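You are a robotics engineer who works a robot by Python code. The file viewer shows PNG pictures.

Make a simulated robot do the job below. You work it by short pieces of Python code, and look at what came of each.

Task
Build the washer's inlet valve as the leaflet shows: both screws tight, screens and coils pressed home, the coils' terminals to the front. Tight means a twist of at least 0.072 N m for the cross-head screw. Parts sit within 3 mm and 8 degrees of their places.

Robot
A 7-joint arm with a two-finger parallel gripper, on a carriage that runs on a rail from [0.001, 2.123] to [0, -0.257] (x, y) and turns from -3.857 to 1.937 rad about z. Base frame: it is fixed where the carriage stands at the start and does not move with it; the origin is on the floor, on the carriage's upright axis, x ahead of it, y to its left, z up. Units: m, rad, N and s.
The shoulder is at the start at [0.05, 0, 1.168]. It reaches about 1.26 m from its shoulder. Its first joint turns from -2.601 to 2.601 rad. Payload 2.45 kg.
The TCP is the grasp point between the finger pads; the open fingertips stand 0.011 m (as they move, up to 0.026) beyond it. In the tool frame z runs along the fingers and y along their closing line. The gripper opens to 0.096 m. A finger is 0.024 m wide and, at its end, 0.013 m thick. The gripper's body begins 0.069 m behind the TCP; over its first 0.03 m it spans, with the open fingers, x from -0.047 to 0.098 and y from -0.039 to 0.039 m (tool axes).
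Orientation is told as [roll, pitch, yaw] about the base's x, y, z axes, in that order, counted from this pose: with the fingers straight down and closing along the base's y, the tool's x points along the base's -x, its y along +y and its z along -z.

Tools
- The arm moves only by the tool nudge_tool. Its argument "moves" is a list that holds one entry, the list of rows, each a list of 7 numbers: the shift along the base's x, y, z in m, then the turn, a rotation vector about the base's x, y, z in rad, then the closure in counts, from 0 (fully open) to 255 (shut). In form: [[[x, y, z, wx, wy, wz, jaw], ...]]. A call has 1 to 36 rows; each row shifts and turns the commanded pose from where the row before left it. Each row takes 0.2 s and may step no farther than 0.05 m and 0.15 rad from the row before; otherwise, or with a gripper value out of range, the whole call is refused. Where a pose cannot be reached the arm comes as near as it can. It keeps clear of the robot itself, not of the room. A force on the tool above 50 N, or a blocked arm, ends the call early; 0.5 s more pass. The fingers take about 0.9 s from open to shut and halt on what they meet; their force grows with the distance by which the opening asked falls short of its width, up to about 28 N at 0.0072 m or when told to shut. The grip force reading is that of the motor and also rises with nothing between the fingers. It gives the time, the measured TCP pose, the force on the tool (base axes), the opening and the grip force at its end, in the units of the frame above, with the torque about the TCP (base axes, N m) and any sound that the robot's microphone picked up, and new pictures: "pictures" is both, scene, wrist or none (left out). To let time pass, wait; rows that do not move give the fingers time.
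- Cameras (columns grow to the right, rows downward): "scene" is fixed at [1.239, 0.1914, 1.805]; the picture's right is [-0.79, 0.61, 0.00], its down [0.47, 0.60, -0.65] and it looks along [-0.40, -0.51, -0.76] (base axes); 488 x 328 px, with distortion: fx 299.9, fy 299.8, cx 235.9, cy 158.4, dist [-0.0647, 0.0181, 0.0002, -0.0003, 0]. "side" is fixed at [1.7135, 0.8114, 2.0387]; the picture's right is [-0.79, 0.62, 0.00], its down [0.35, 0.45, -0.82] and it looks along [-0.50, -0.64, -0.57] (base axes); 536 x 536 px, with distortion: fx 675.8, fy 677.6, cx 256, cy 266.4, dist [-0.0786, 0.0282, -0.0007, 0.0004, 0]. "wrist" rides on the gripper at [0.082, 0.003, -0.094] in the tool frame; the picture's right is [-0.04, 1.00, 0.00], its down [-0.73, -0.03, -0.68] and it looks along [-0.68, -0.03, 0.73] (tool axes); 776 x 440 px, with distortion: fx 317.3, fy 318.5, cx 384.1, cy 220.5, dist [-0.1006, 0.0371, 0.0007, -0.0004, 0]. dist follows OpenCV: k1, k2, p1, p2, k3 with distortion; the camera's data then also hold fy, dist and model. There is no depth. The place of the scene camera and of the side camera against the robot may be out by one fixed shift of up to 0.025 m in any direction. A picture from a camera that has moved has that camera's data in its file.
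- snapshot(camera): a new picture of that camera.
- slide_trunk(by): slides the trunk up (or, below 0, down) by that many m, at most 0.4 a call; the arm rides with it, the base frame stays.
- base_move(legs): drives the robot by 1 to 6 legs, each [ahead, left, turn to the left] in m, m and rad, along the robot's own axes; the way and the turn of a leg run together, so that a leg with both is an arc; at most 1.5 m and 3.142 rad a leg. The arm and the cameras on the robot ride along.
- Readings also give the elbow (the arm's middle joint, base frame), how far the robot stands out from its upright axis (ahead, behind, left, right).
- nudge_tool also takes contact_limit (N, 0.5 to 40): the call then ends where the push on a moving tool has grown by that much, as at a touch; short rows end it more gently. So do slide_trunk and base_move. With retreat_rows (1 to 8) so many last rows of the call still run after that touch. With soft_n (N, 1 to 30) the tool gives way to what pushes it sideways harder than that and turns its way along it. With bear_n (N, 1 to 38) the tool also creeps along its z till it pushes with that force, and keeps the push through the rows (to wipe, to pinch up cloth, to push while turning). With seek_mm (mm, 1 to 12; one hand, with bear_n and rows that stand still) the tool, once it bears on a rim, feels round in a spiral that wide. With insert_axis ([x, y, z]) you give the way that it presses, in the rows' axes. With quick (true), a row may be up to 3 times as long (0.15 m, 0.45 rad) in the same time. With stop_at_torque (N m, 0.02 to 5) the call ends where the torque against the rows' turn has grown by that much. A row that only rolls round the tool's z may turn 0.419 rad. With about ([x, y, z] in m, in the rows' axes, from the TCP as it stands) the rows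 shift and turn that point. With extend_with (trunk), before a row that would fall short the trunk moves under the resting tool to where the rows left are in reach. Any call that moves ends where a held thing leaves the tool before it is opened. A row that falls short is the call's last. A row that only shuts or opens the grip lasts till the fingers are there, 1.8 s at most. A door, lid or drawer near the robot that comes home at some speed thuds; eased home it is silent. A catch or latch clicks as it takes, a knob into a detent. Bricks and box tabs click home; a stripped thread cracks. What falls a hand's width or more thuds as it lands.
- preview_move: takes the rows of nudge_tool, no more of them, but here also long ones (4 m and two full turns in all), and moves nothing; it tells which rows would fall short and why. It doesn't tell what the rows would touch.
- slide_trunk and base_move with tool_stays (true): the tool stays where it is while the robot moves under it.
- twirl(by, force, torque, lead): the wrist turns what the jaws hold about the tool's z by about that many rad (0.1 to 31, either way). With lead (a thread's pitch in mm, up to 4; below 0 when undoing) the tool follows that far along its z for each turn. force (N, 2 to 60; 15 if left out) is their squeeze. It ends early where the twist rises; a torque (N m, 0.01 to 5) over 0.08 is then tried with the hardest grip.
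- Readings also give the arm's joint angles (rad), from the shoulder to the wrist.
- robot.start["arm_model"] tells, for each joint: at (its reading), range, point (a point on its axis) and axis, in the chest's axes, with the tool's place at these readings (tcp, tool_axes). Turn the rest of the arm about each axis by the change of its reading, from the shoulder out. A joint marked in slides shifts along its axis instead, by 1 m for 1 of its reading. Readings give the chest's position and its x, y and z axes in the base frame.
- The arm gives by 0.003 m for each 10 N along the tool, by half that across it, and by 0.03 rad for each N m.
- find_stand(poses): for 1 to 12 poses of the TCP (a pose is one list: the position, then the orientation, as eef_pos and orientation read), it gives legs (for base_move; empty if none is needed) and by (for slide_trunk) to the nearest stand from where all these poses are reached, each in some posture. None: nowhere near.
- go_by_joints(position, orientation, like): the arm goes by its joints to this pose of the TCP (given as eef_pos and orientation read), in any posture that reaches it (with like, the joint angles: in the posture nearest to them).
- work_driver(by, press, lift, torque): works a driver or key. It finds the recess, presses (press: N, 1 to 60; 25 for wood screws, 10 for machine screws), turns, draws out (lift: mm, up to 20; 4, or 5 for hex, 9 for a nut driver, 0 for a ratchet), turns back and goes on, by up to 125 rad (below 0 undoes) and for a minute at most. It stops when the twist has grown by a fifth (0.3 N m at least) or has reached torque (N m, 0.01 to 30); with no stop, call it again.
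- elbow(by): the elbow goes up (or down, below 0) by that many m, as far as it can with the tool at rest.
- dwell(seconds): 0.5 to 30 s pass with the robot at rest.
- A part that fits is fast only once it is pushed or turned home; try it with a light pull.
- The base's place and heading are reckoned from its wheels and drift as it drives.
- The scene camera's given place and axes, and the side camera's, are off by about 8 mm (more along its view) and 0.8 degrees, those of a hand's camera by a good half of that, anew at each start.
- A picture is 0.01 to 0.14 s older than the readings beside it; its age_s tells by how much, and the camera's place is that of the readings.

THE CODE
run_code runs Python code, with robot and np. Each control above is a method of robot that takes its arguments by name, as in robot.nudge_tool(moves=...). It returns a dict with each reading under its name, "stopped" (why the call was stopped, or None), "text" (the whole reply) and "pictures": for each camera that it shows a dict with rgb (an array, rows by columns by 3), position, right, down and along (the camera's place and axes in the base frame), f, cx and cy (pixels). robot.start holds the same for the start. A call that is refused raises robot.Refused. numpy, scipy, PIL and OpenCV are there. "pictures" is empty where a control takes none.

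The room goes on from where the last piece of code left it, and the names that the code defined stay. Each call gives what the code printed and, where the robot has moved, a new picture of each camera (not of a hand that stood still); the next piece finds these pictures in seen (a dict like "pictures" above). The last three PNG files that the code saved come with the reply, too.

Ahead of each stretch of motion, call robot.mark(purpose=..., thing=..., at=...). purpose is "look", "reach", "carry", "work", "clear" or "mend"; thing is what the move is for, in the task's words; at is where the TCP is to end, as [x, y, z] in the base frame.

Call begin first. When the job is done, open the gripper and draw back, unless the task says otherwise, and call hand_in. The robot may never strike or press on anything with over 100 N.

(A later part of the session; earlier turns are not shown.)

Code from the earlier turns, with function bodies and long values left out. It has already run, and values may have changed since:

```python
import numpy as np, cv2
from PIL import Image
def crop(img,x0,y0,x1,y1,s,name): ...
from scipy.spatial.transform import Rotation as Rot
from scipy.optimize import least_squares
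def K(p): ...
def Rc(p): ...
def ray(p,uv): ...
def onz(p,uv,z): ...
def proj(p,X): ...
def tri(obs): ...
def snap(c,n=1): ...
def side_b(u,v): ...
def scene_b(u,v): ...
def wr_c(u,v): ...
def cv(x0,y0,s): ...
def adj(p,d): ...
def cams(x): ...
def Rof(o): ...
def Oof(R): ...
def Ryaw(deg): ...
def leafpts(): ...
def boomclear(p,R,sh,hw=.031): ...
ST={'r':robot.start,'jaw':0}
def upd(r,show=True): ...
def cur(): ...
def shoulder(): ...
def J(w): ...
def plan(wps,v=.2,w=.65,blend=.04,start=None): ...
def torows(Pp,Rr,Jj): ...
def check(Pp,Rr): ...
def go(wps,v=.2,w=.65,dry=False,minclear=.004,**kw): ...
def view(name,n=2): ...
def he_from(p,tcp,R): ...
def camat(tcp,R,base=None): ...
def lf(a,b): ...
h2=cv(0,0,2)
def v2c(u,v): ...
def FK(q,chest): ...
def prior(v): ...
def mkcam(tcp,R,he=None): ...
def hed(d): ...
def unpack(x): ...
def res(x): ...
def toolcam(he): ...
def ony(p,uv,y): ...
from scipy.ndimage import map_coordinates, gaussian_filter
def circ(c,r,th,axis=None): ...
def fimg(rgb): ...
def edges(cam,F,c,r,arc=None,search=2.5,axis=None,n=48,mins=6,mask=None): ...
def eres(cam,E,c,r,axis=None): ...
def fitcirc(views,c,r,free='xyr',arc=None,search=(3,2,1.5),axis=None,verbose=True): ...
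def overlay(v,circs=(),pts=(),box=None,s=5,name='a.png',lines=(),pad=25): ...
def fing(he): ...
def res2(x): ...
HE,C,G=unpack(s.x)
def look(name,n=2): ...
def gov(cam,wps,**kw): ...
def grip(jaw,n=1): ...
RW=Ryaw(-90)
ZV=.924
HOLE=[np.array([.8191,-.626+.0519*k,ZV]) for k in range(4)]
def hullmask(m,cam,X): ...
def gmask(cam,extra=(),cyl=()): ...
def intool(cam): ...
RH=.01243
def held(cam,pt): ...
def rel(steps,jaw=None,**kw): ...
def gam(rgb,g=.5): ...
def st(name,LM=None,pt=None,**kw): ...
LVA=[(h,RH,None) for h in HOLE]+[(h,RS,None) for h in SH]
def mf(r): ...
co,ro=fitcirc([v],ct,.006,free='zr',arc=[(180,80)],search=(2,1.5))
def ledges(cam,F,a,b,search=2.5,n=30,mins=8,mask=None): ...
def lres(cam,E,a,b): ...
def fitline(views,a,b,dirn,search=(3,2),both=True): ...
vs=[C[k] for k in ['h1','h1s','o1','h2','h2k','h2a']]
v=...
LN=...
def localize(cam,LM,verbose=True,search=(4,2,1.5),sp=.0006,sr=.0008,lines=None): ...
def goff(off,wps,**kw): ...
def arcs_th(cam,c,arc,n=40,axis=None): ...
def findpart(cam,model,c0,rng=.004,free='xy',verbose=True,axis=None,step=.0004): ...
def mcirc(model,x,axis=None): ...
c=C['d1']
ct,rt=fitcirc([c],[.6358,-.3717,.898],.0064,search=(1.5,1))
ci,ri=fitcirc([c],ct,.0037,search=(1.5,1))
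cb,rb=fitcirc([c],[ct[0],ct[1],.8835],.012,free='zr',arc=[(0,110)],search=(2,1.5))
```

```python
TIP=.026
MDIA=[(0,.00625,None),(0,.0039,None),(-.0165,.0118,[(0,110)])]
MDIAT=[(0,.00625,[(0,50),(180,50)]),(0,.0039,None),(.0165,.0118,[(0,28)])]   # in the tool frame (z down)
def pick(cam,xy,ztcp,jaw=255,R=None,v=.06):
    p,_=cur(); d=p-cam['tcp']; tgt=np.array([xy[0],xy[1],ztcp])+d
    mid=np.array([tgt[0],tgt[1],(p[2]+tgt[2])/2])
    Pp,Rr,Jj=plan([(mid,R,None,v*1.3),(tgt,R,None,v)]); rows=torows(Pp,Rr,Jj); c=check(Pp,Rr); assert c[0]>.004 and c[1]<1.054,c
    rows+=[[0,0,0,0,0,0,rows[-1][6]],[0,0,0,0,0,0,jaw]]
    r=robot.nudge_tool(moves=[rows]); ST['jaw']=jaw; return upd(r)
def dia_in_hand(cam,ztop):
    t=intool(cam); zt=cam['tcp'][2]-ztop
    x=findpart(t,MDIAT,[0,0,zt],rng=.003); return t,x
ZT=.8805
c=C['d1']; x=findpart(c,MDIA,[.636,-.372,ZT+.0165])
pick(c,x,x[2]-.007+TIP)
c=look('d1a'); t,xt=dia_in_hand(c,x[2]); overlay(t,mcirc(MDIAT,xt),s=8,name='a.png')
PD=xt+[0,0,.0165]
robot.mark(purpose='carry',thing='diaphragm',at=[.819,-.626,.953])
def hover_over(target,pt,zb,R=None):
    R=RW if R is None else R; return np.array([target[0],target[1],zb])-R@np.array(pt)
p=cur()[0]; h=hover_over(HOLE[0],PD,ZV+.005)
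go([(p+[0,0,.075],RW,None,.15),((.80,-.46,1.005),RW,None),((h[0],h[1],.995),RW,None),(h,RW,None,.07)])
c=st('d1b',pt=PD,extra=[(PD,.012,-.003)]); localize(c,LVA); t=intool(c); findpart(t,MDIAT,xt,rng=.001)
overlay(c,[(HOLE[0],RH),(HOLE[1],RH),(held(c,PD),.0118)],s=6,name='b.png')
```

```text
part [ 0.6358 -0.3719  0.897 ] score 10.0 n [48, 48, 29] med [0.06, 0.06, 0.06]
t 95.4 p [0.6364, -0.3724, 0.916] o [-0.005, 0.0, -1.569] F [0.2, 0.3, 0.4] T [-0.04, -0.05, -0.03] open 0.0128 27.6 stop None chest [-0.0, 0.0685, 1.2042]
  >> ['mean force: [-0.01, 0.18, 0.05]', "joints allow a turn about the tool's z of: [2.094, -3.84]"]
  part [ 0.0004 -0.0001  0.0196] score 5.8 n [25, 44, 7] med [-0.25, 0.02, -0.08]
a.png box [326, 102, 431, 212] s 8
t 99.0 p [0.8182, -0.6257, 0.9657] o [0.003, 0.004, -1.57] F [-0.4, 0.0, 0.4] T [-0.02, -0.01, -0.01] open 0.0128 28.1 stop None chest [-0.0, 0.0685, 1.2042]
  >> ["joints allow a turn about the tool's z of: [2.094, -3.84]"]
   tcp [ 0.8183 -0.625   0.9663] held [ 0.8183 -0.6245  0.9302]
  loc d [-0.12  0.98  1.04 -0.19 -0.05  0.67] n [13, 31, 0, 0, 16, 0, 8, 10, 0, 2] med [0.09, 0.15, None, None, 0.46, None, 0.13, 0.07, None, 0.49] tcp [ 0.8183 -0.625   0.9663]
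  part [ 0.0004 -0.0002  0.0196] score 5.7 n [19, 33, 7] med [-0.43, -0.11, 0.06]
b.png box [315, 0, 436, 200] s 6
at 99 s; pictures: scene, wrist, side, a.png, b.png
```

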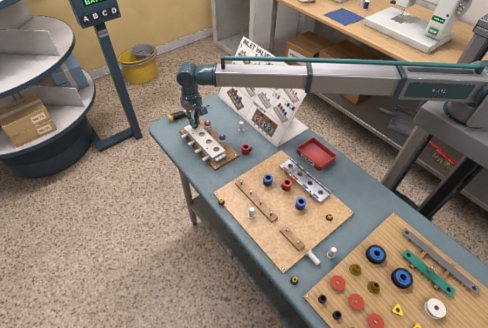

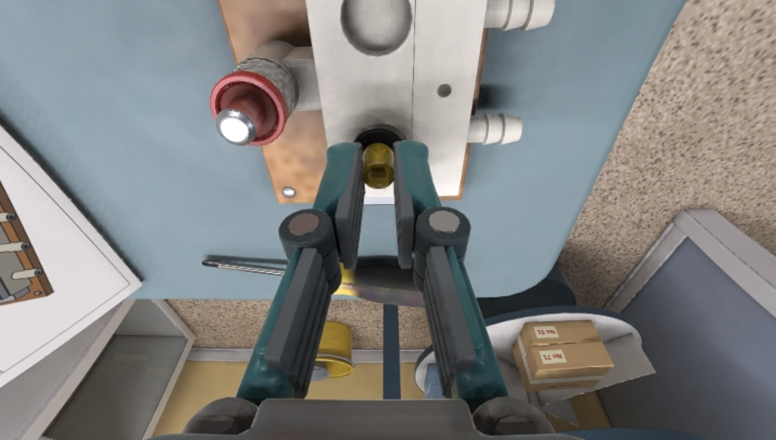

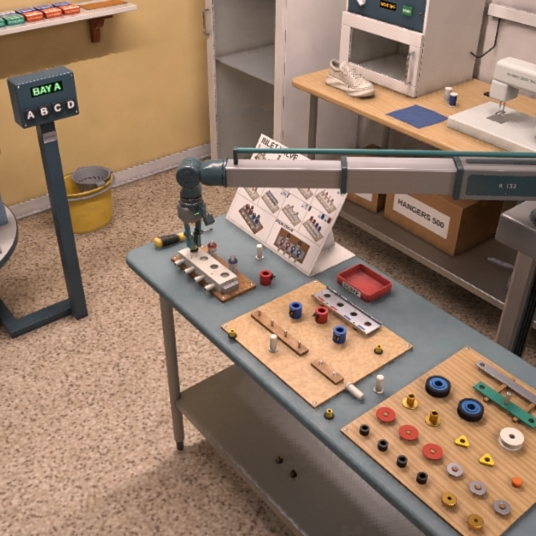

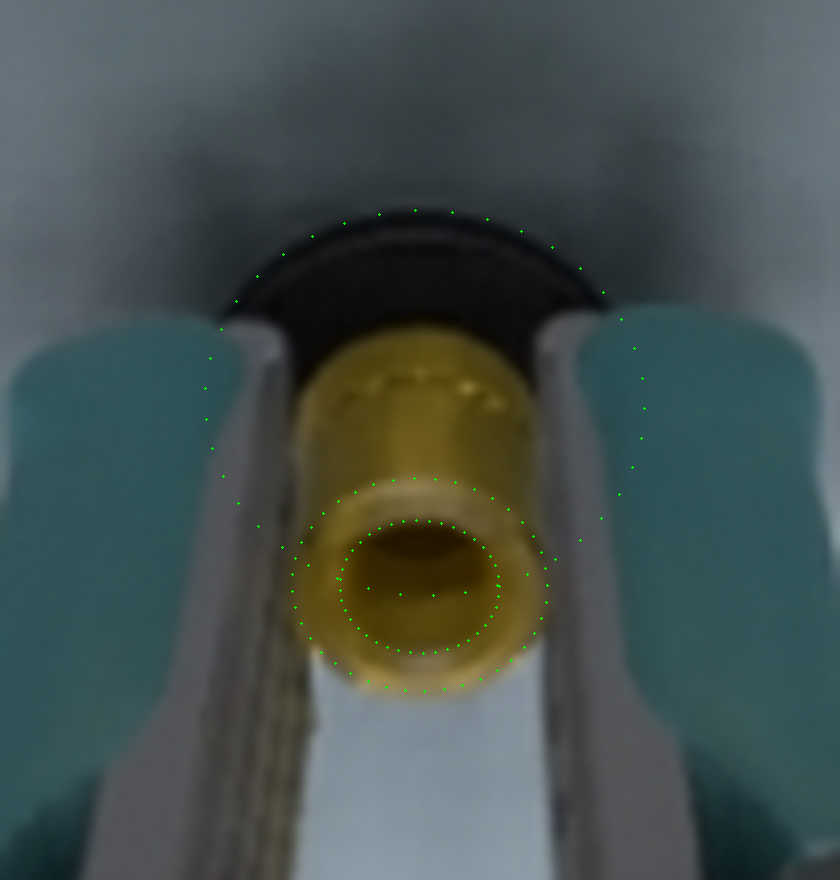

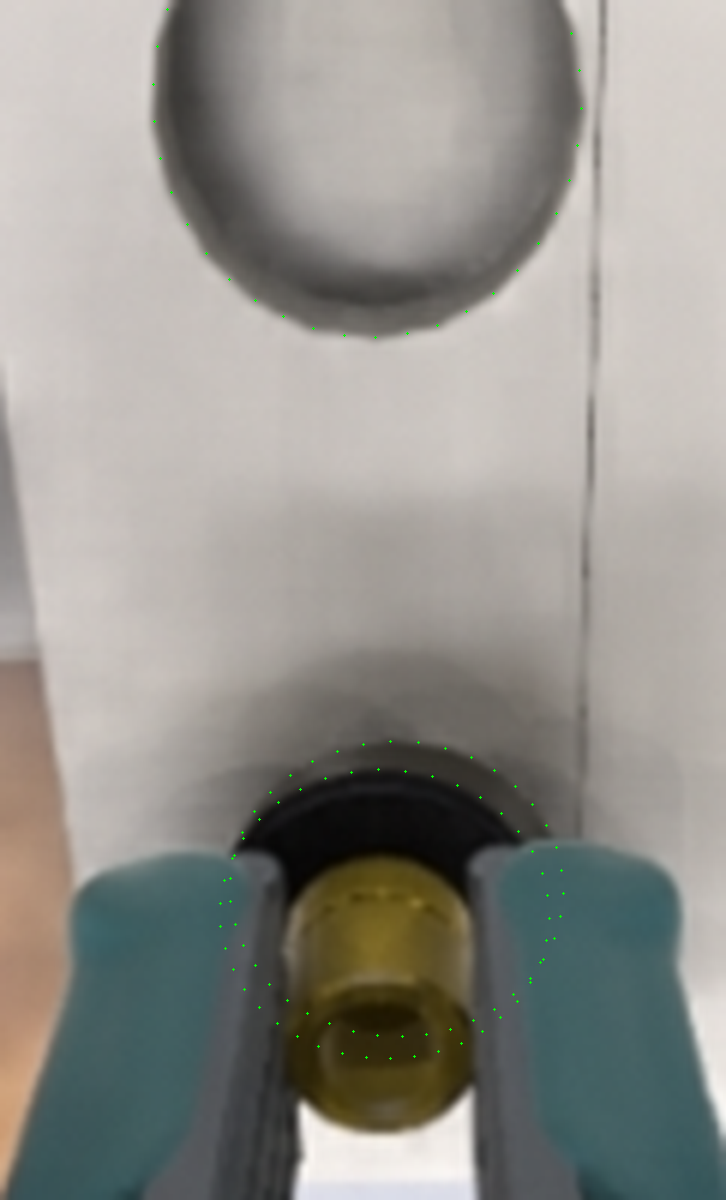

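```python
def lower(cam,pt,target,zrim,zseat,lim=3,over=.002,step=.0012,above=.002):
    b=held(cam,pt); d=np.array([target[0],target[1],zrim+above])-b
    n=int(np.ceil((zrim+above-zseat+over)/step))
    return rel([((d[0],d[1],d[2]),max(2,int(np.ceil(np.linalg.norm(d)/.004)))),((0,0,-(zrim+above-zseat+over)),n)],contact_limit=lim)
ZF=.9172
r=lower(C['d1b'],PD,HOLE[0],ZV,ZF)
c=st('d1c',pt=PD,extra=[(PD,.012,-.003)])
overlay(c,[(HOLE[0],RH),(held(c,PD),.0118)],s=8,name='b.png')
```

```text
t 100.9 p [0.8194, -0.6263, 0.9587] o [0.003, 0.007, -1.569] F [0.2, 1.5, -2.0] T [0.08, 0.01, -0.02] open 0.0128 27.8 stop stopped in row 7: the force on the tool changed by as much as was asked; the commanded pose now lies on the row's line, as far along as the tool got chest [-0.0, 0.0686, 1.2041]
  >> ["joints allow a turn about the tool's z of: [2.094, -3.84]", "stopped in row 7: the force on the tool changed by as much as was asked; the commanded pose now lies on the row's line, as far along as the tool got"]
   tcp [ 0.8192 -0.6268  0.9597] held [ 0.8193 -0.6262  0.9236]
b.png box [324, 101, 432, 202] s 8
at 101 s; pictures: scene, wrist, side, b.png
```

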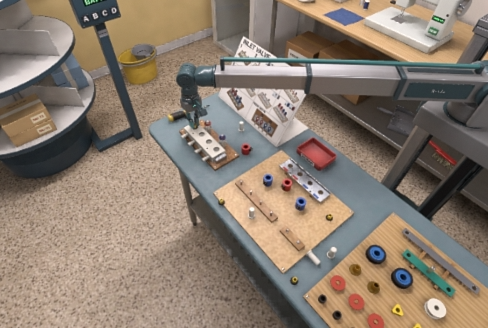

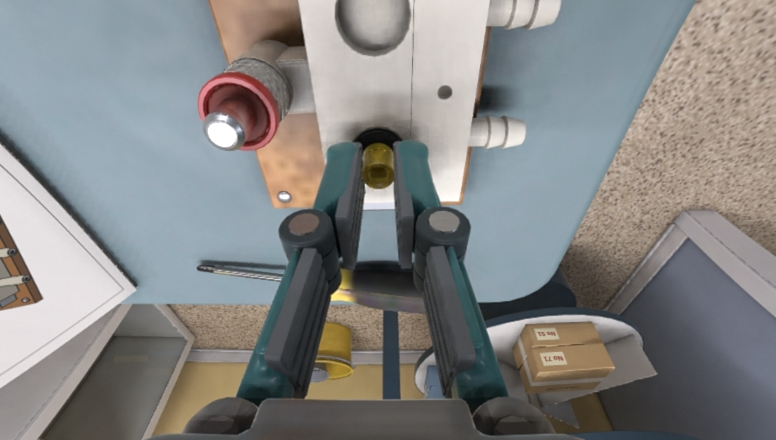

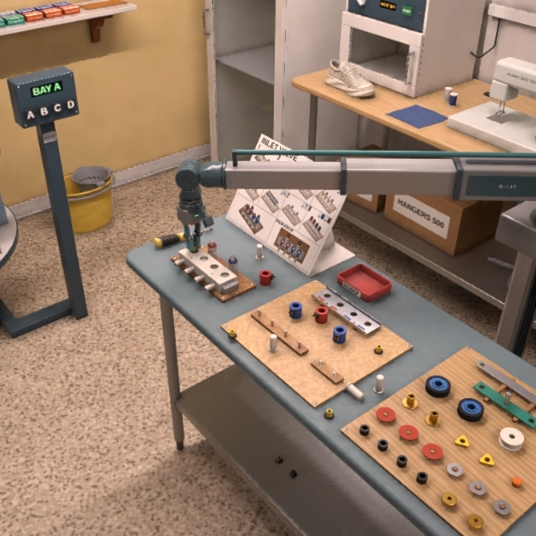

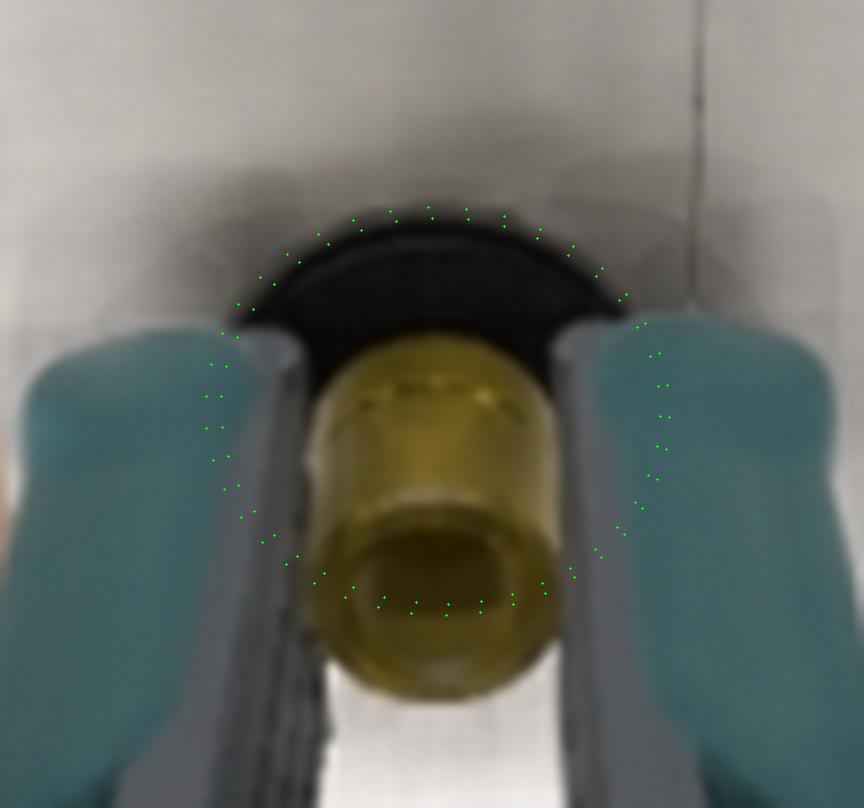

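```python
r=rel([((-.0001,.0007,0),1),((0,0,-.009),8)],contact_limit=6)
c=st('d1d',pt=PD,extra=[(PD,.012,-.003)]); findpart(intool(c),MDIAT[:2],xt,rng=.001)
overlay(c,[(HOLE[0],RH),(held(c,PD),.0118)],s=8,name='b.png')
```

```text
t 102.8 p [0.8195, -0.6272, 0.9543] o [0.005, 0.003, -1.57] F [-0.2, 0.1, 5.2] T [-0.03, -0.06, 0.04] open 0.0128 27.7 stop None chest [-0.0005, 0.0689, 1.2043]
  >> ["joints allow a turn about the tool's z of: [2.094, -3.84]"]
   tcp [ 0.8187 -0.6266  0.9538] held [ 0.8188 -0.6261  0.9177]
  part [ 0.0003 -0.0001  0.0196] score 5.1 n [16, 34] med [-0.33, -0.13]
b.png box [324, 102, 434, 210] s 8
at 103 s; pictures: scene, wrist, side, b.png
```

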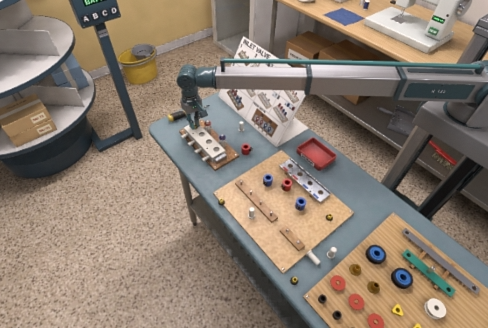

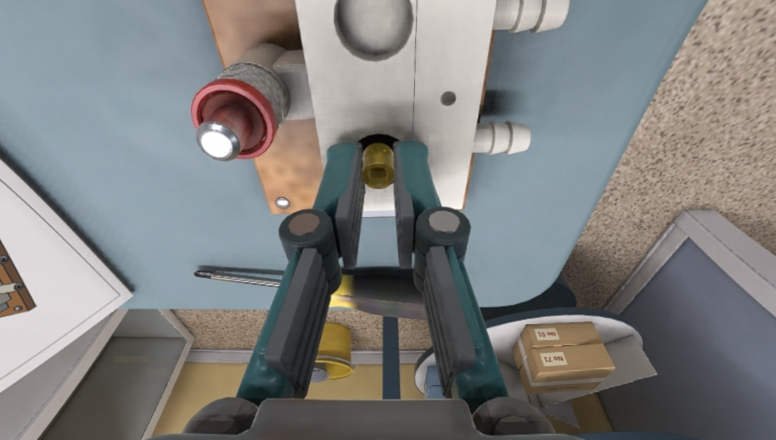

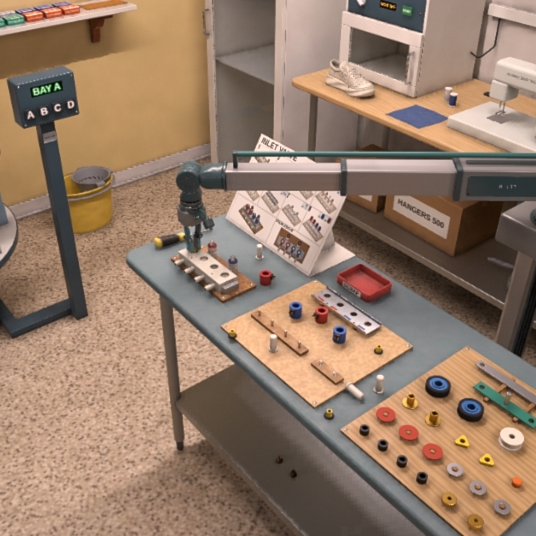

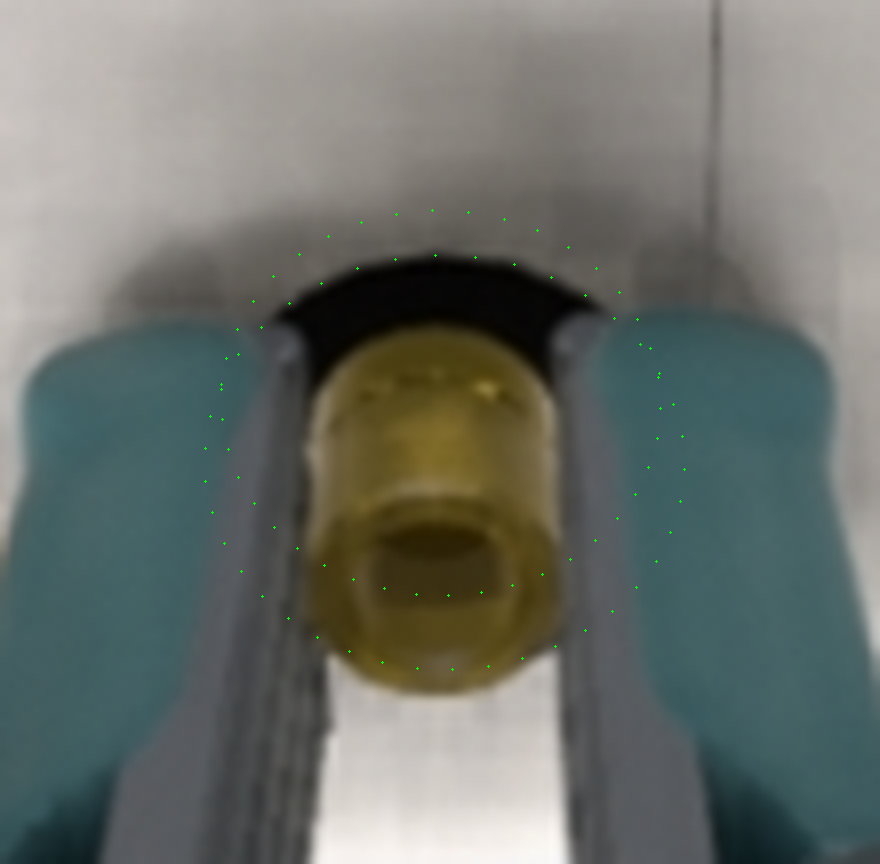

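```python
def release(jaw,unload=0):
    rows=([[0,0,unload,0,0,0,ST['jaw']]] if unload else [])+[[0,0,0,0,0,0,jaw]]
    r=robot.nudge_tool(moves=[rows]); ST['jaw']=jaw; return upd(r)
robot.mark(purpose='clear',thing='diaphragm',at=[.819,-.626,.99])
release(195,.002)
robot.mark(purpose='reach',thing='diaphragm',at=[.934,-.279,.9215])
p=cur()[0]
go([(p+[0,0,.035],RW,None,.12),((.85,-.52,1.0),RW,180),((.933,-.279,.98),RW,180),((.933,-.279,.950),RW,None,.1)])
ZB=.8865
c=look('d2'); gmask(c); x=findpart(c,MDIA,[.933,-.279,ZB+.0165]); overlay(c,mcirc(MDIA,x),s=8,pad=25)
```

```text
t 103.6 p [0.8179, -0.6278, 0.9529] o [0.006, 0.003, -1.571] F [-0.7, 1.2, 0.6] T [-0.02, -0.01, 0.0] open 0.022 0.0 stop None chest [-0.0001, 0.0686, 1.2041]
  >> ["joints allow a turn about the tool's z of: [2.094, -3.84]"]
t 106.8 p [0.9348, -0.2794, 0.9474] o [-0.006, -0.005, -1.571] F [0.3, 0.3, 0.4] T [0.01, -0.01, 0.03] open 0.0281 0.1 stop None chest [-0.0, 0.0685, 1.2042]
  >> ["joints allow a turn about the tool's z of: [1.745, -4.189]"]
  part [ 0.9347 -0.2803  0.903 ] score 9.6 n [41, 48, 28] med [0.11, 0.23, 0.45]
a.png box [332, 80, 430, 182] s 8
at 107 s; pictures: scene, wrist, side, a.png
```

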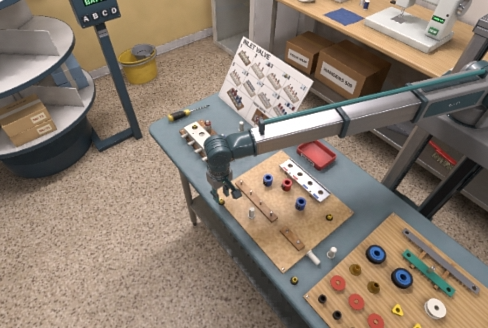

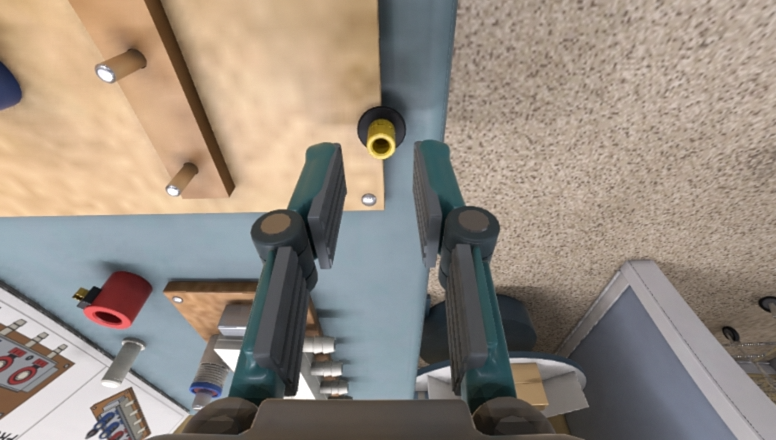

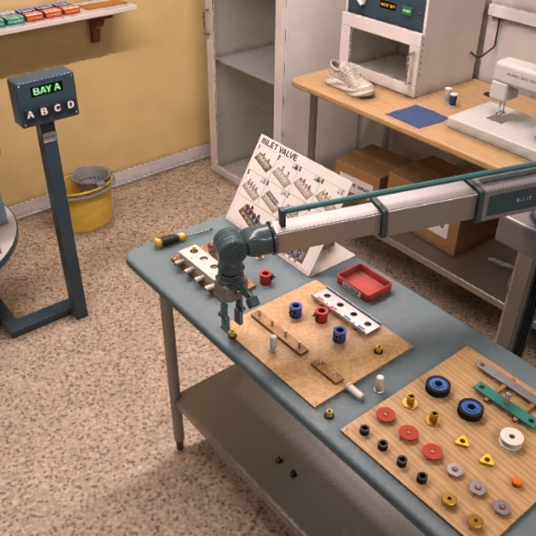

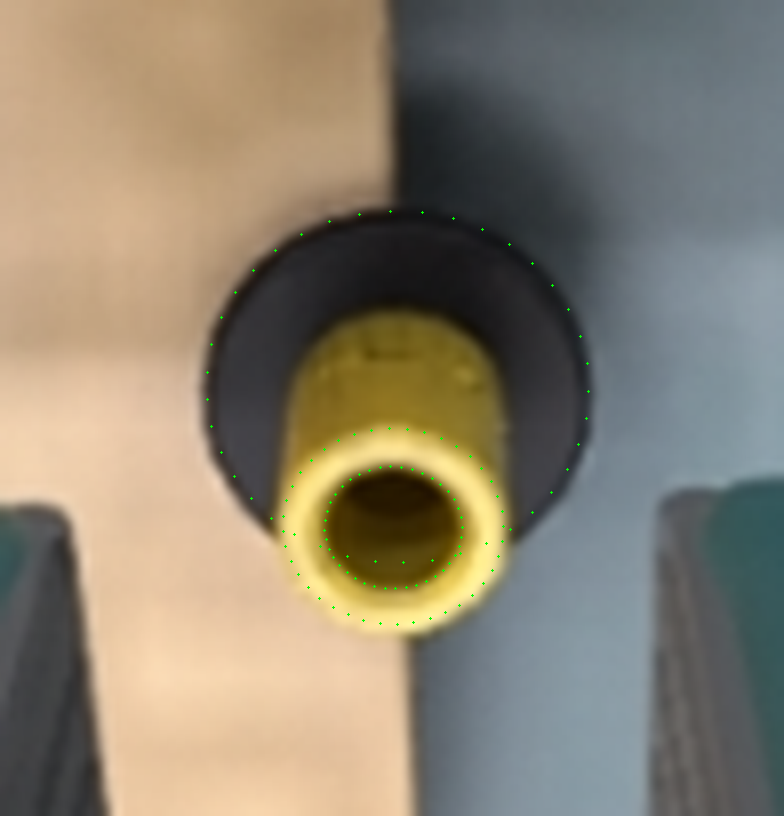

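```python
c=C['d2']; x1=findpart(c,MDIA,x,rng=0,free='xyz'); findpart(C['d1'],MDIA,[.6358,-.3719,.897],rng=0,free='xyz')
print(tri([(c,proj(c,x)[0]),(C['v4'],cv(515,185,14)(447,517)),(C['g2'],cv(400,320,14)(422,535))]))
x=findpart(c,MDIA,[x[0],x[1],.9035],rng=.001)
pick(c,x+[-.0007,0,0],x[2]-.007+TIP)
c=look('d2a'); t,xt=dia_in_hand(c,x[2]); overlay(t,mcirc(MDIAT,xt),s=8,name='a.png')
PD=xt+[0,0,.0165]
robot.mark(purpose='carry',thing='diaphragm',at=[.819,-.574,.953])
p=cur()[0]; h=hover_over(HOLE[1],PD,ZV+.005)
go([(p+[0,0,.06],RW,None,.15),((h[0]+.02,h[1]+.06,.995),RW,None),((h[0],h[1],.99),RW,None),(h,RW,None,.07)])
c=st('d2b',pt=PD,extra=[(PD,.012,-.003)]); localize(c,LVA); t=intool(c); findpart(t,MDIAT,xt,rng=.001)
overlay(c,[(HOLE[1],RH),(HOLE[2],RH),(held(c,PD),.0118)],s=6,name='b.png')
```

```text
part [ 0.9348 -0.2791  0.9054] score 9.8 n [45, 48, 29] med [-0.05, 0.08, 0.02]
  part [ 0.6358 -0.3716  0.8976] score 10.1 n [48, 48, 29] med [0.07, 0.03, -0.03]
(array([ 0.93440873, -0.279565  ,  0.90449944]), [array([-0.8,  0.2]), array([-0.1, -0.1]), array([ 0.4, -0. ])])
  part [ 0.9347 -0.28    0.9035] score 9.7 n [41, 48, 28] med [0.04, 0.2, 0.35]
t 108.9 p [0.9331, -0.279, 0.9239] o [-0.004, -0.005, -1.571] F [-0.4, 0.0, 1.0] T [0.0, -0.02, -0.01] open 0.0133 28.7 stop None chest [-0.0001, 0.0686, 1.2042]
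  >> ['mean force: [0.12, 0.2, 0.2]', "joints allow a turn about the tool's z of: [1.745, -4.189]"]
  part [-0.0028  0.0002  0.0206] score 6.1 n [17, 42, 3] med [-0.1, 0.1, -0.32]
a.png box [327, 108, 431, 217] s 8
t 112.1 p [0.8199, -0.5693, 0.9658] o [0.001, 0.003, -1.57] F [0.2, -0.1, -0.5] T [0.01, 0.04, -0.01] open 0.0133 27.4 stop None chest [-0.0, 0.0685, 1.2042]
  >> ["joints allow a turn about the tool's z of: [2.094, -3.84]"]
   tcp [ 0.8185 -0.5702  0.9672] held [ 0.8187 -0.5729  0.9301]
  loc d [-0.46 -0.28  0.88 -0.06 -0.13  2.4 ] n [16, 8, 35, 0, 0, 0, 8, 10, 0, 5] med [0.1, 0.06, 0.1, None, None, None, 0.09, 0.16, None, 0.29] tcp [ 0.8185 -0.5702  0.9672]
  part [-0.0027  0.0004  0.0206] score 5.2 n [18, 34, 4] med [-0.08, -0.06, 0.04]
b.png box [316, 0, 435, 205] s 6
at 112 s; pictures: scene, wrist, side, a.png, b.png
```

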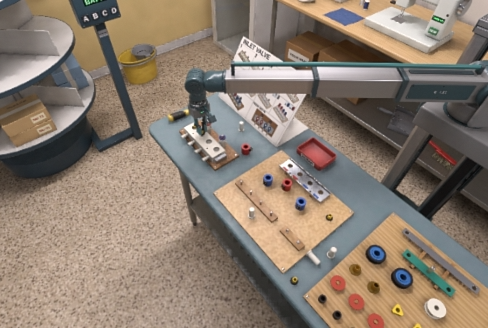

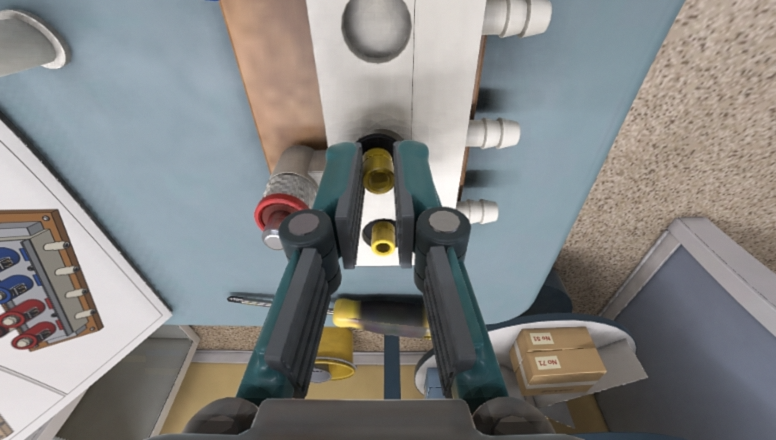

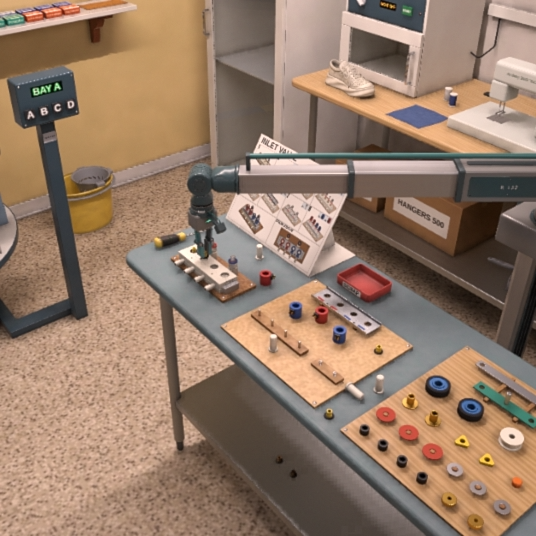

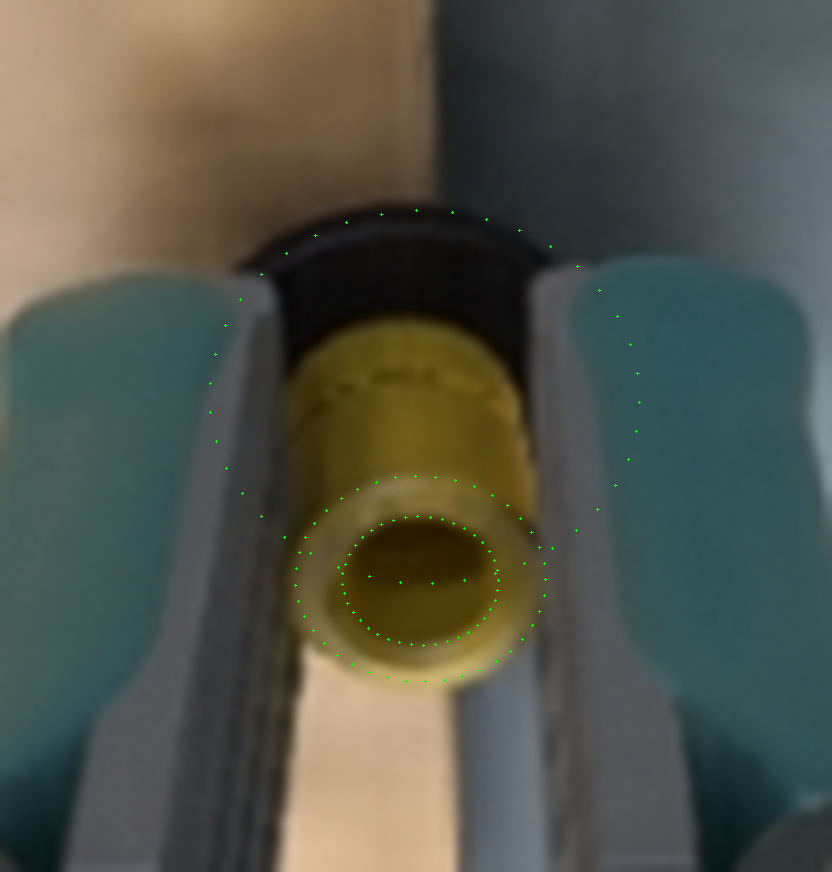

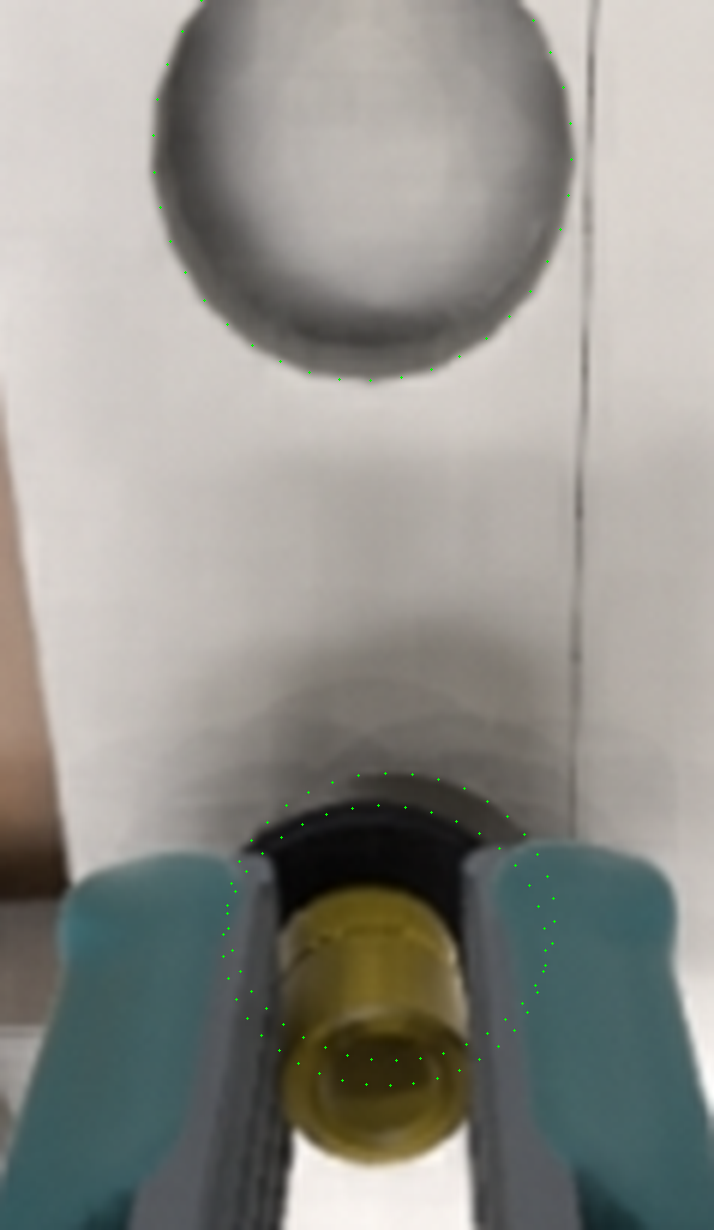

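```python
def fitpose(cam,model,c0,ax0=(0,0,1.),search=(2,1.5,1.2),zprior=None,tprior=.05,verbose=True):
    x=np.r_[c0,0,0].astype(float); ax0=np.array(ax0,float); F=cam['F']
    u=np.cross(ax0,[1,0,0] if abs(ax0[0])<.9 else [0,1,0]); u/=np.linalg.norm(u); w=np.cross(u,ax0)
    def A(x): a=ax0+x[3]*w+x[4]*u; return a/np.linalg.norm(a)
    for sr in search:
        Es=[edges(cam,F,x[:3]+dz*A(x),r,arc,sr,A(x),n=72,mask=cam.get('mask')) for dz,r,arc in model]
        f=lambda x: np.concatenate([eres(cam,E,x[:3]+m[0]*A(x),m[1],A(x))/.3 for E,m in zip(Es,model)]+[x[3:]/tprior]+([[(x[2]-zprior[0])/zprior[1]]] if zprior else []))
        s=least_squares(f,x,x_scale=[.001]*3+[.05]*2,loss='cauchy',f_scale=1.5); x=s.x
    if verbose: print('  pose',x[:3].round(4),'axis',A(x).round(3),'n',[len(E) for E in Es],'med',[round(float(np.median(eres(cam,E,x[:3]+m[0]*A(x),m[1],A(x)))),2) if len(E) else None for E,m in zip(Es,model)])
    return x[:3],A(x)
t1=intool(C['d1a']); x1=np.array([.0004,-.0001,.0192])
fitcirc([t1],x1+[0,0,.014],.0063,free='zr',arc=[(0,70)],search=(2,1.5))
MD2=[(0,.0063,[(0,60),(180,50)]),(0,.0039,None),(.0138,.0063,[(0,70)]),(.0165,.0118,[(0,45)])]
ims=[]
for k,x0 in [('d1a',x1),('d1b',x1),('d2a',[-.0015,0,.0188]),('d2b',[-.0015,0,.0188])]:
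    t=intool(C[k]); xx,aa=fitpose(t,MD2,x0); ims.append(overlay(t,mcirc(MD2,xx,aa),box=[345,120,412,202],s=6,name=None)); print('    bottom',(xx+.0165*aa).round(4))
Image.fromarray(gam(np.hstack(ims),.7)).save('a.png')
```

```text
circle [ 0.0004 -0.0001  0.0323] d=14.28mm n 19 med 0.17
  pose [ 0.0009 -0.      0.0188] axis [ 0.004 -0.028  1.   ] n [45, 64, 29, 19] med [-0.1, 0.07, -0.36, 0.35]
    bottom [ 0.001  -0.0005  0.0352]
  pose [ 0.0017 -0.      0.0176] axis [ 0.001 -0.018  1.   ] n [40, 52, 29, 19] med [-0.05, -0.05, -0.23, 0.79]
    bottom [ 0.0017 -0.0003  0.0341]
  pose [-0.0013  0.0002  0.0183] axis [ 0.026 -0.087  0.996] n [36, 57, 28, 18] med [-0.11, 0.02, -0.28, 0.34]
    bottom [-0.0008 -0.0012  0.0348]
  pose [-0.0002  0.0003  0.0168] axis [ 0.014 -0.092  0.996] n [42, 49, 28, 19] med [-0.06, -0.15, -0.25, 0.83]
    bottom [ 0.     -0.0012  0.0332]
at 112 s; pictures: a.png
```

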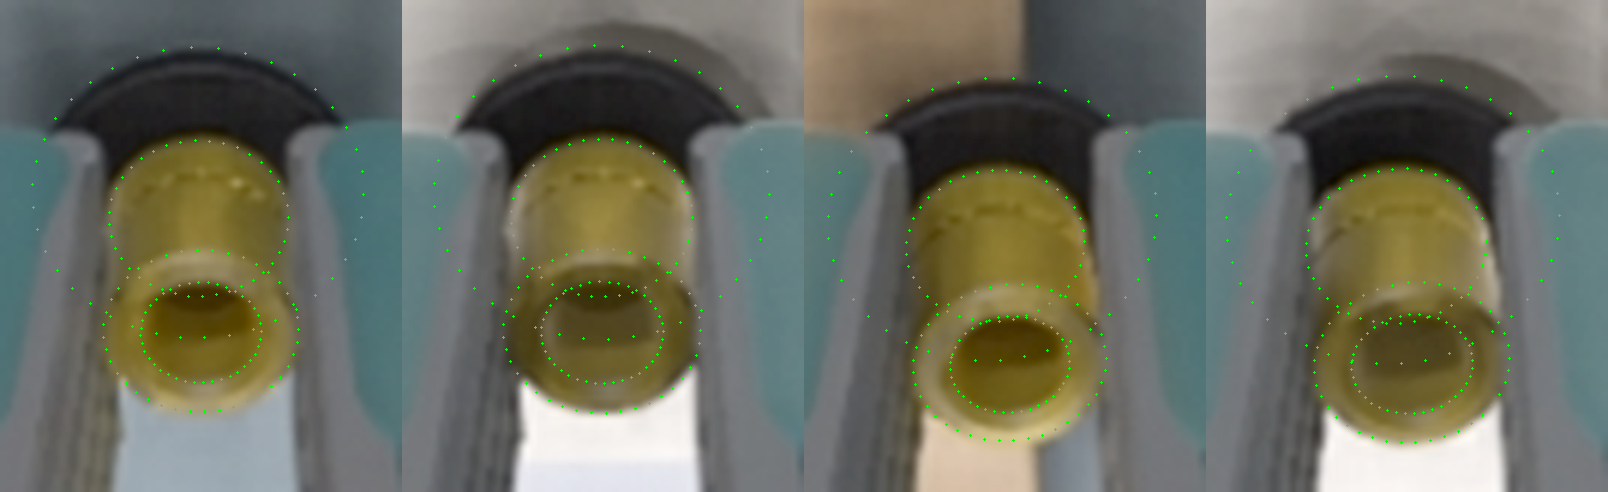

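```python
PD=np.array([-.0014,-.0009,.0354]); c=C['d2b']; print(held(c,PD)-HOLE[1])
r=lower(c,PD,HOLE[1],ZV,ZF+.0008,lim=5,over=.0025)
c=st('d2c',pt=PD,extra=[(PD,.012,-.003)])
overlay(c,[(HOLE[1],RH),(held(c,PD),.0118)],s=8,name='b.png')
```

```text
[-0.00148356  0.00259904  0.00778271]
t 115.2 p [0.8217, -0.5723, 0.9531] o [-0.001, 0.005, -1.57] F [-2.2, 2.0, 0.1] T [0.1, 0.07, 0.01] open 0.0133 28.1 stop stopped in row 11: the force on the tool changed by as much as was asked; the commanded pose now lies on the row's line, as far along as the tool got chest [-0.0002, 0.0687, 1.2041]
  >> ["joints allow a turn about the tool's z of: [2.094, -3.84]", "stopped in row 11: the force on the tool changed by as much as was asked; the commanded pose now lies on the row's line, as far along as the tool got"]
   tcp [ 0.8207 -0.5732  0.9531] held [ 0.8197 -0.5744  0.9177]
b.png box [320, 107, 429, 214] s 8
at 115 s; pictures: scene, wrist, side, b.png
```

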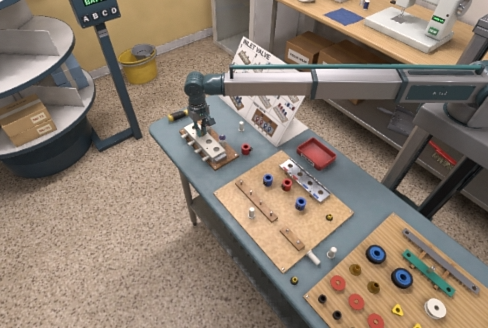

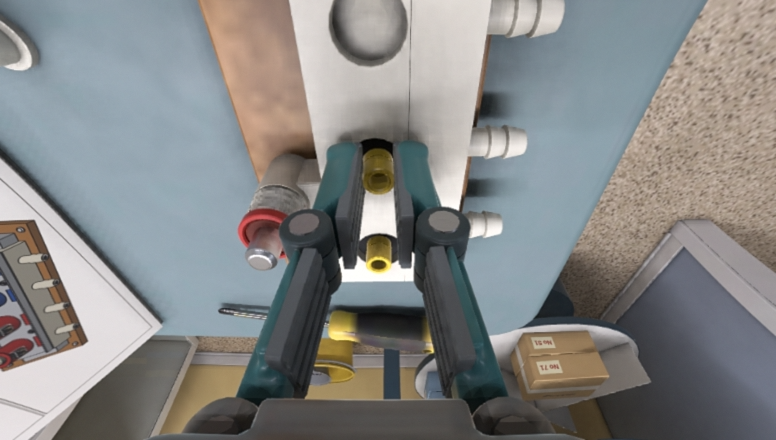

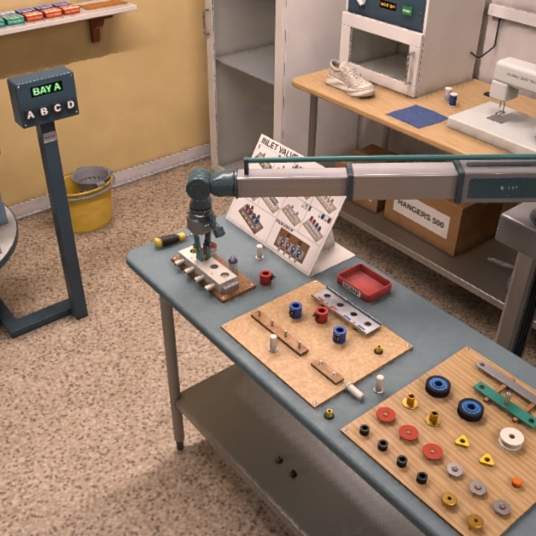

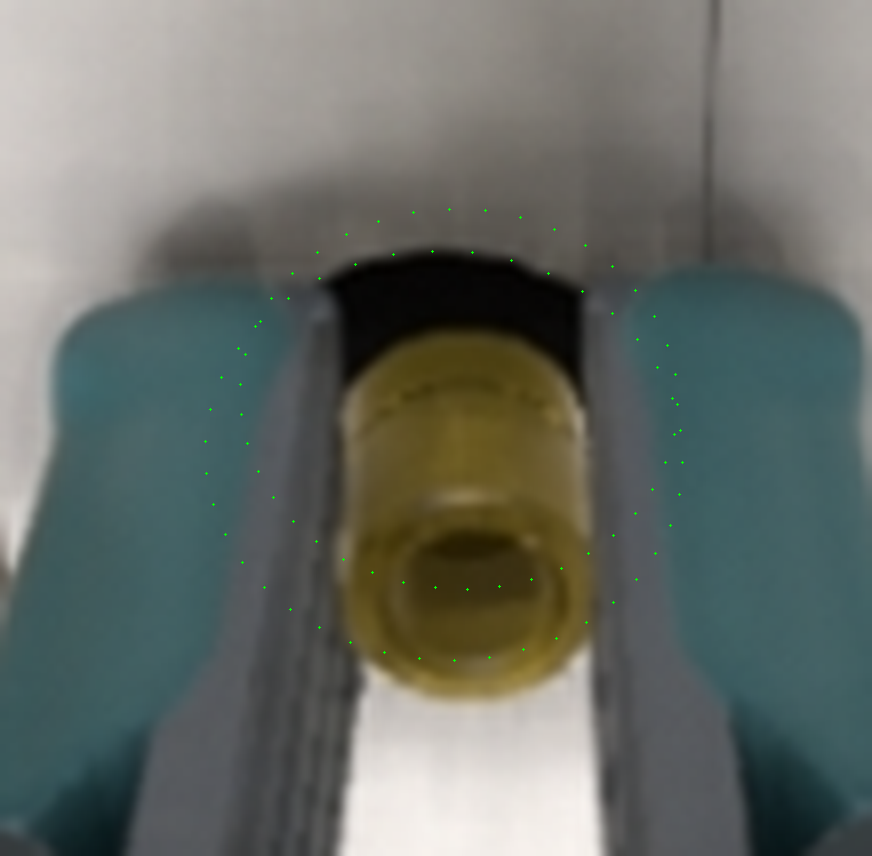

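```python
robot.mark(purpose='clear',thing='diaphragm',at=[.82,-.573,.99])
release(195)
robot.mark(purpose='reach',thing='diaphragm',at=[.685,-.002,.923])
p=cur()[0]
go([(p+[0,0,.04],RW,None,.12),((.80,-.45,1.005),RW,180),((.684,-.002,.985),RW,180),((.684,-.002,.955),RW,None,.1)])
c=look('d3'); gmask(c); x=findpart(c,MDIA,[.684,-.002,.9045],rng=.006); x1=findpart(c,MDIA,x,rng=0,free='xyz'); overlay(c,mcirc(MDIA,x),s=8,pad=25)
```

```text
t 115.8 p [0.8218, -0.5741, 0.9531] o [-0.001, 0.005, -1.57] F [-0.1, -0.5, 0.0] T [-0.01, 0.0, 0.04] open 0.0229 0.1 stop None chest [-0.0, 0.0685, 1.2042]
  >> ['mean force: [-0.85, 0.89, 0.12]', "joints allow a turn about the tool's z of: [2.094, -3.84]"]
t 120.2 p [0.6843, -0.0009, 0.9542] o [0.0, -0.001, -1.57] F [-0.6, -0.3, 0.0] T [0.0, 0.03, 0.01] open 0.028 0.1 stop None chest [-0.0, 0.0686, 1.2042]
  >> ["joints allow a turn about the tool's z of: [1.396, -4.363]"]
  part [ 0.6815 -0.0032  0.9045] score 10.1 n [43, 37, 29] med [-0.04, 0.14, 0.04]
  part [ 0.6815 -0.003   0.9049] score 10.2 n [43, 37, 29] med [-0.12, 0.17, -0.02]
a.png box [327, 80, 423, 180] s 8
at 120 s; pictures: scene, wrist, side, a.png
```

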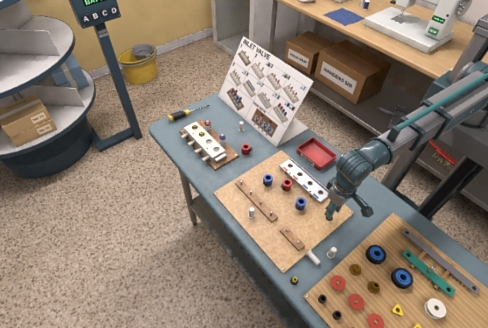

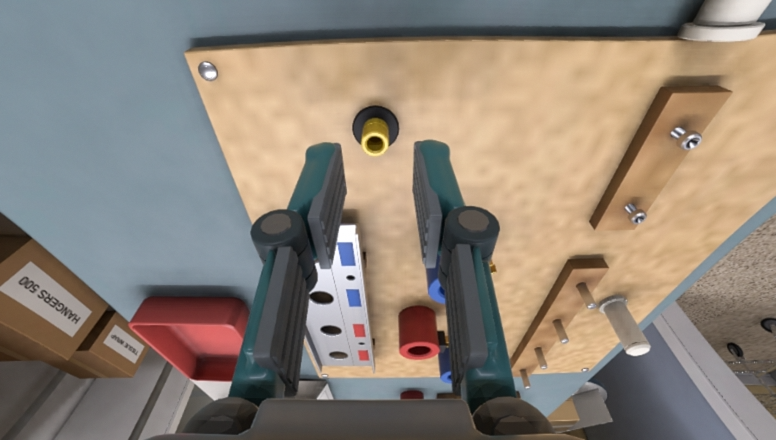

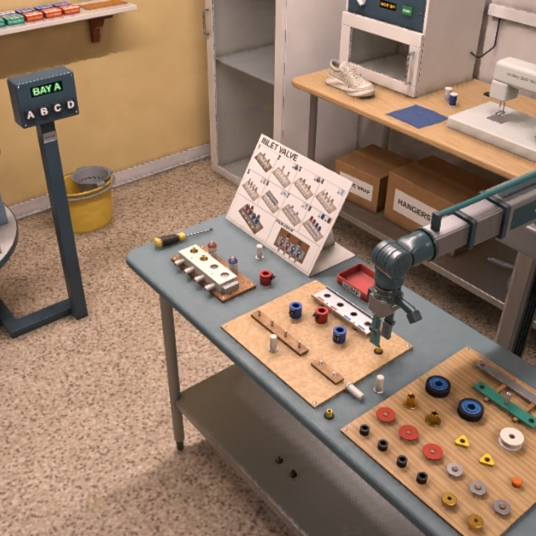

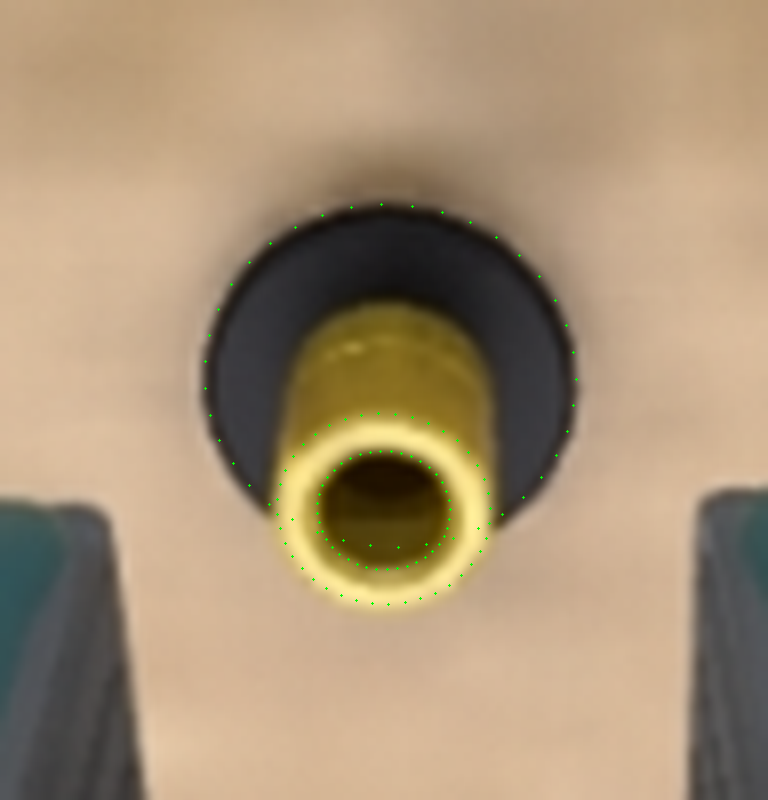

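```python
def do_dia(camname,x,k,mid):
    c=C[camname]; pick(c,x,x[2]-.0075+TIP)
    c=look(camname+'a'); t,xt=dia_in_hand(c,x[2]); xx,aa=fitpose(t,MD2,xt)
    PD=xt+[0,0,.0163]; PD[1]=(xx+.0165*aa)[1]+.0003
    robot.mark(purpose='carry',thing='diaphragm',at=[.819,float(HOLE[k][1]),.953])
    p=cur()[0]; h=hover_over(HOLE[k],PD,ZV+.005)
    go([(p+[0,0,.06],RW,None,.15),(mid,RW,None),((h[0],h[1],.99),RW,None),(h,RW,None,.07)])
    c=st(camname+'b',pt=PD,extra=[(PD,.012,-.003)]); localize(c,LVA); findpart(intool(c),MDIAT,xt,rng=.001)
    r=lower(c,PD,HOLE[k],ZV,ZF+.0005,lim=5,over=.002)
    c=st(camname+'c',pt=PD,extra=[(PD,.012,-.003)])
    overlay(c,[(HOLE[k],RH),(held(c,PD),.0118)],s=8,name='b.png'); return PD
PD=do_dia('d3',x,2,(.805,-.44,1.0))
```

```text
t 122.0 p [0.6809, -0.0049, 0.9236] o [0.002, -0.001, -1.57] F [0.5, -0.5, 0.5] T [0.01, -0.01, -0.03] open 0.0126 28.6 stop None chest [-0.0, 0.0685, 1.2042]
  >> ['mean force: [0.06, -0.1, 0.02]', "joints allow a turn about the tool's z of: [1.571, -4.363]"]
  part [ 0.0009 -0.0001  0.0188] score 7.4 n [3, 36, 7] med [0.26, -0.19, 0.02]
  pose [ 0.0017 -0.      0.0175] axis [ 0.001 -0.015  1.   ] n [8, 54, 29, 19] med [0.41, -0.09, -0.28, 0.6]
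t 126.3 p [0.818, -0.5219, 0.9644] o [0.0, -0.001, -1.57] F [0.0, -0.1, -0.4] T [0.04, 0.03, -0.02] open 0.0126 28.3 stop None chest [-0.0, 0.0685, 1.2042]
  >> ["joints allow a turn about the tool's z of: [2.094, -3.84]"]
   tcp [ 0.8185 -0.5215  0.9646] held [ 0.8185 -0.5207  0.9295]
  loc d [-0.37 -0.06  0.61 -0.01 -0.25  0.52] n [34, 14, 12, 30, 0, 16, 9, 9, 0, 8] med [0.13, 0.1, 0.2, 0.14, None, 0.4, 0.28, 0.2, None, 0.09] tcp [ 0.8185 -0.5215  0.9646]
  part [ 0.0008 -0.0002  0.0188] score 5.7 n [19, 35, 7] med [-0.35, -0.09, -0.05]
t 129.5 p [0.8212, -0.5227, 0.9522] o [0.002, -0.001, -1.57] F [0.2, 0.4, 0.1] T [0.0, -0.05, 0.01] open 0.0126 27.9 stop stopped in row 11: the force on the tool changed by as much as was asked; the commanded pose now lies on the row's line, as far along as the tool got chest [-0.0001, 0.0686, 1.2041]
  >> ["joints allow a turn about the tool's z of: [2.094, -3.84]", "stopped in row 11: the force on the tool changed by as much as was asked; the commanded pose now lies on the row's line, as far along as the tool got"]
   tcp [ 0.8196 -0.5228  0.9528] held [ 0.8197 -0.5219  0.9177]
b.png box [322, 102, 432, 211] s 8
at 130 s; pictures: scene, wrist, side, b.png
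```

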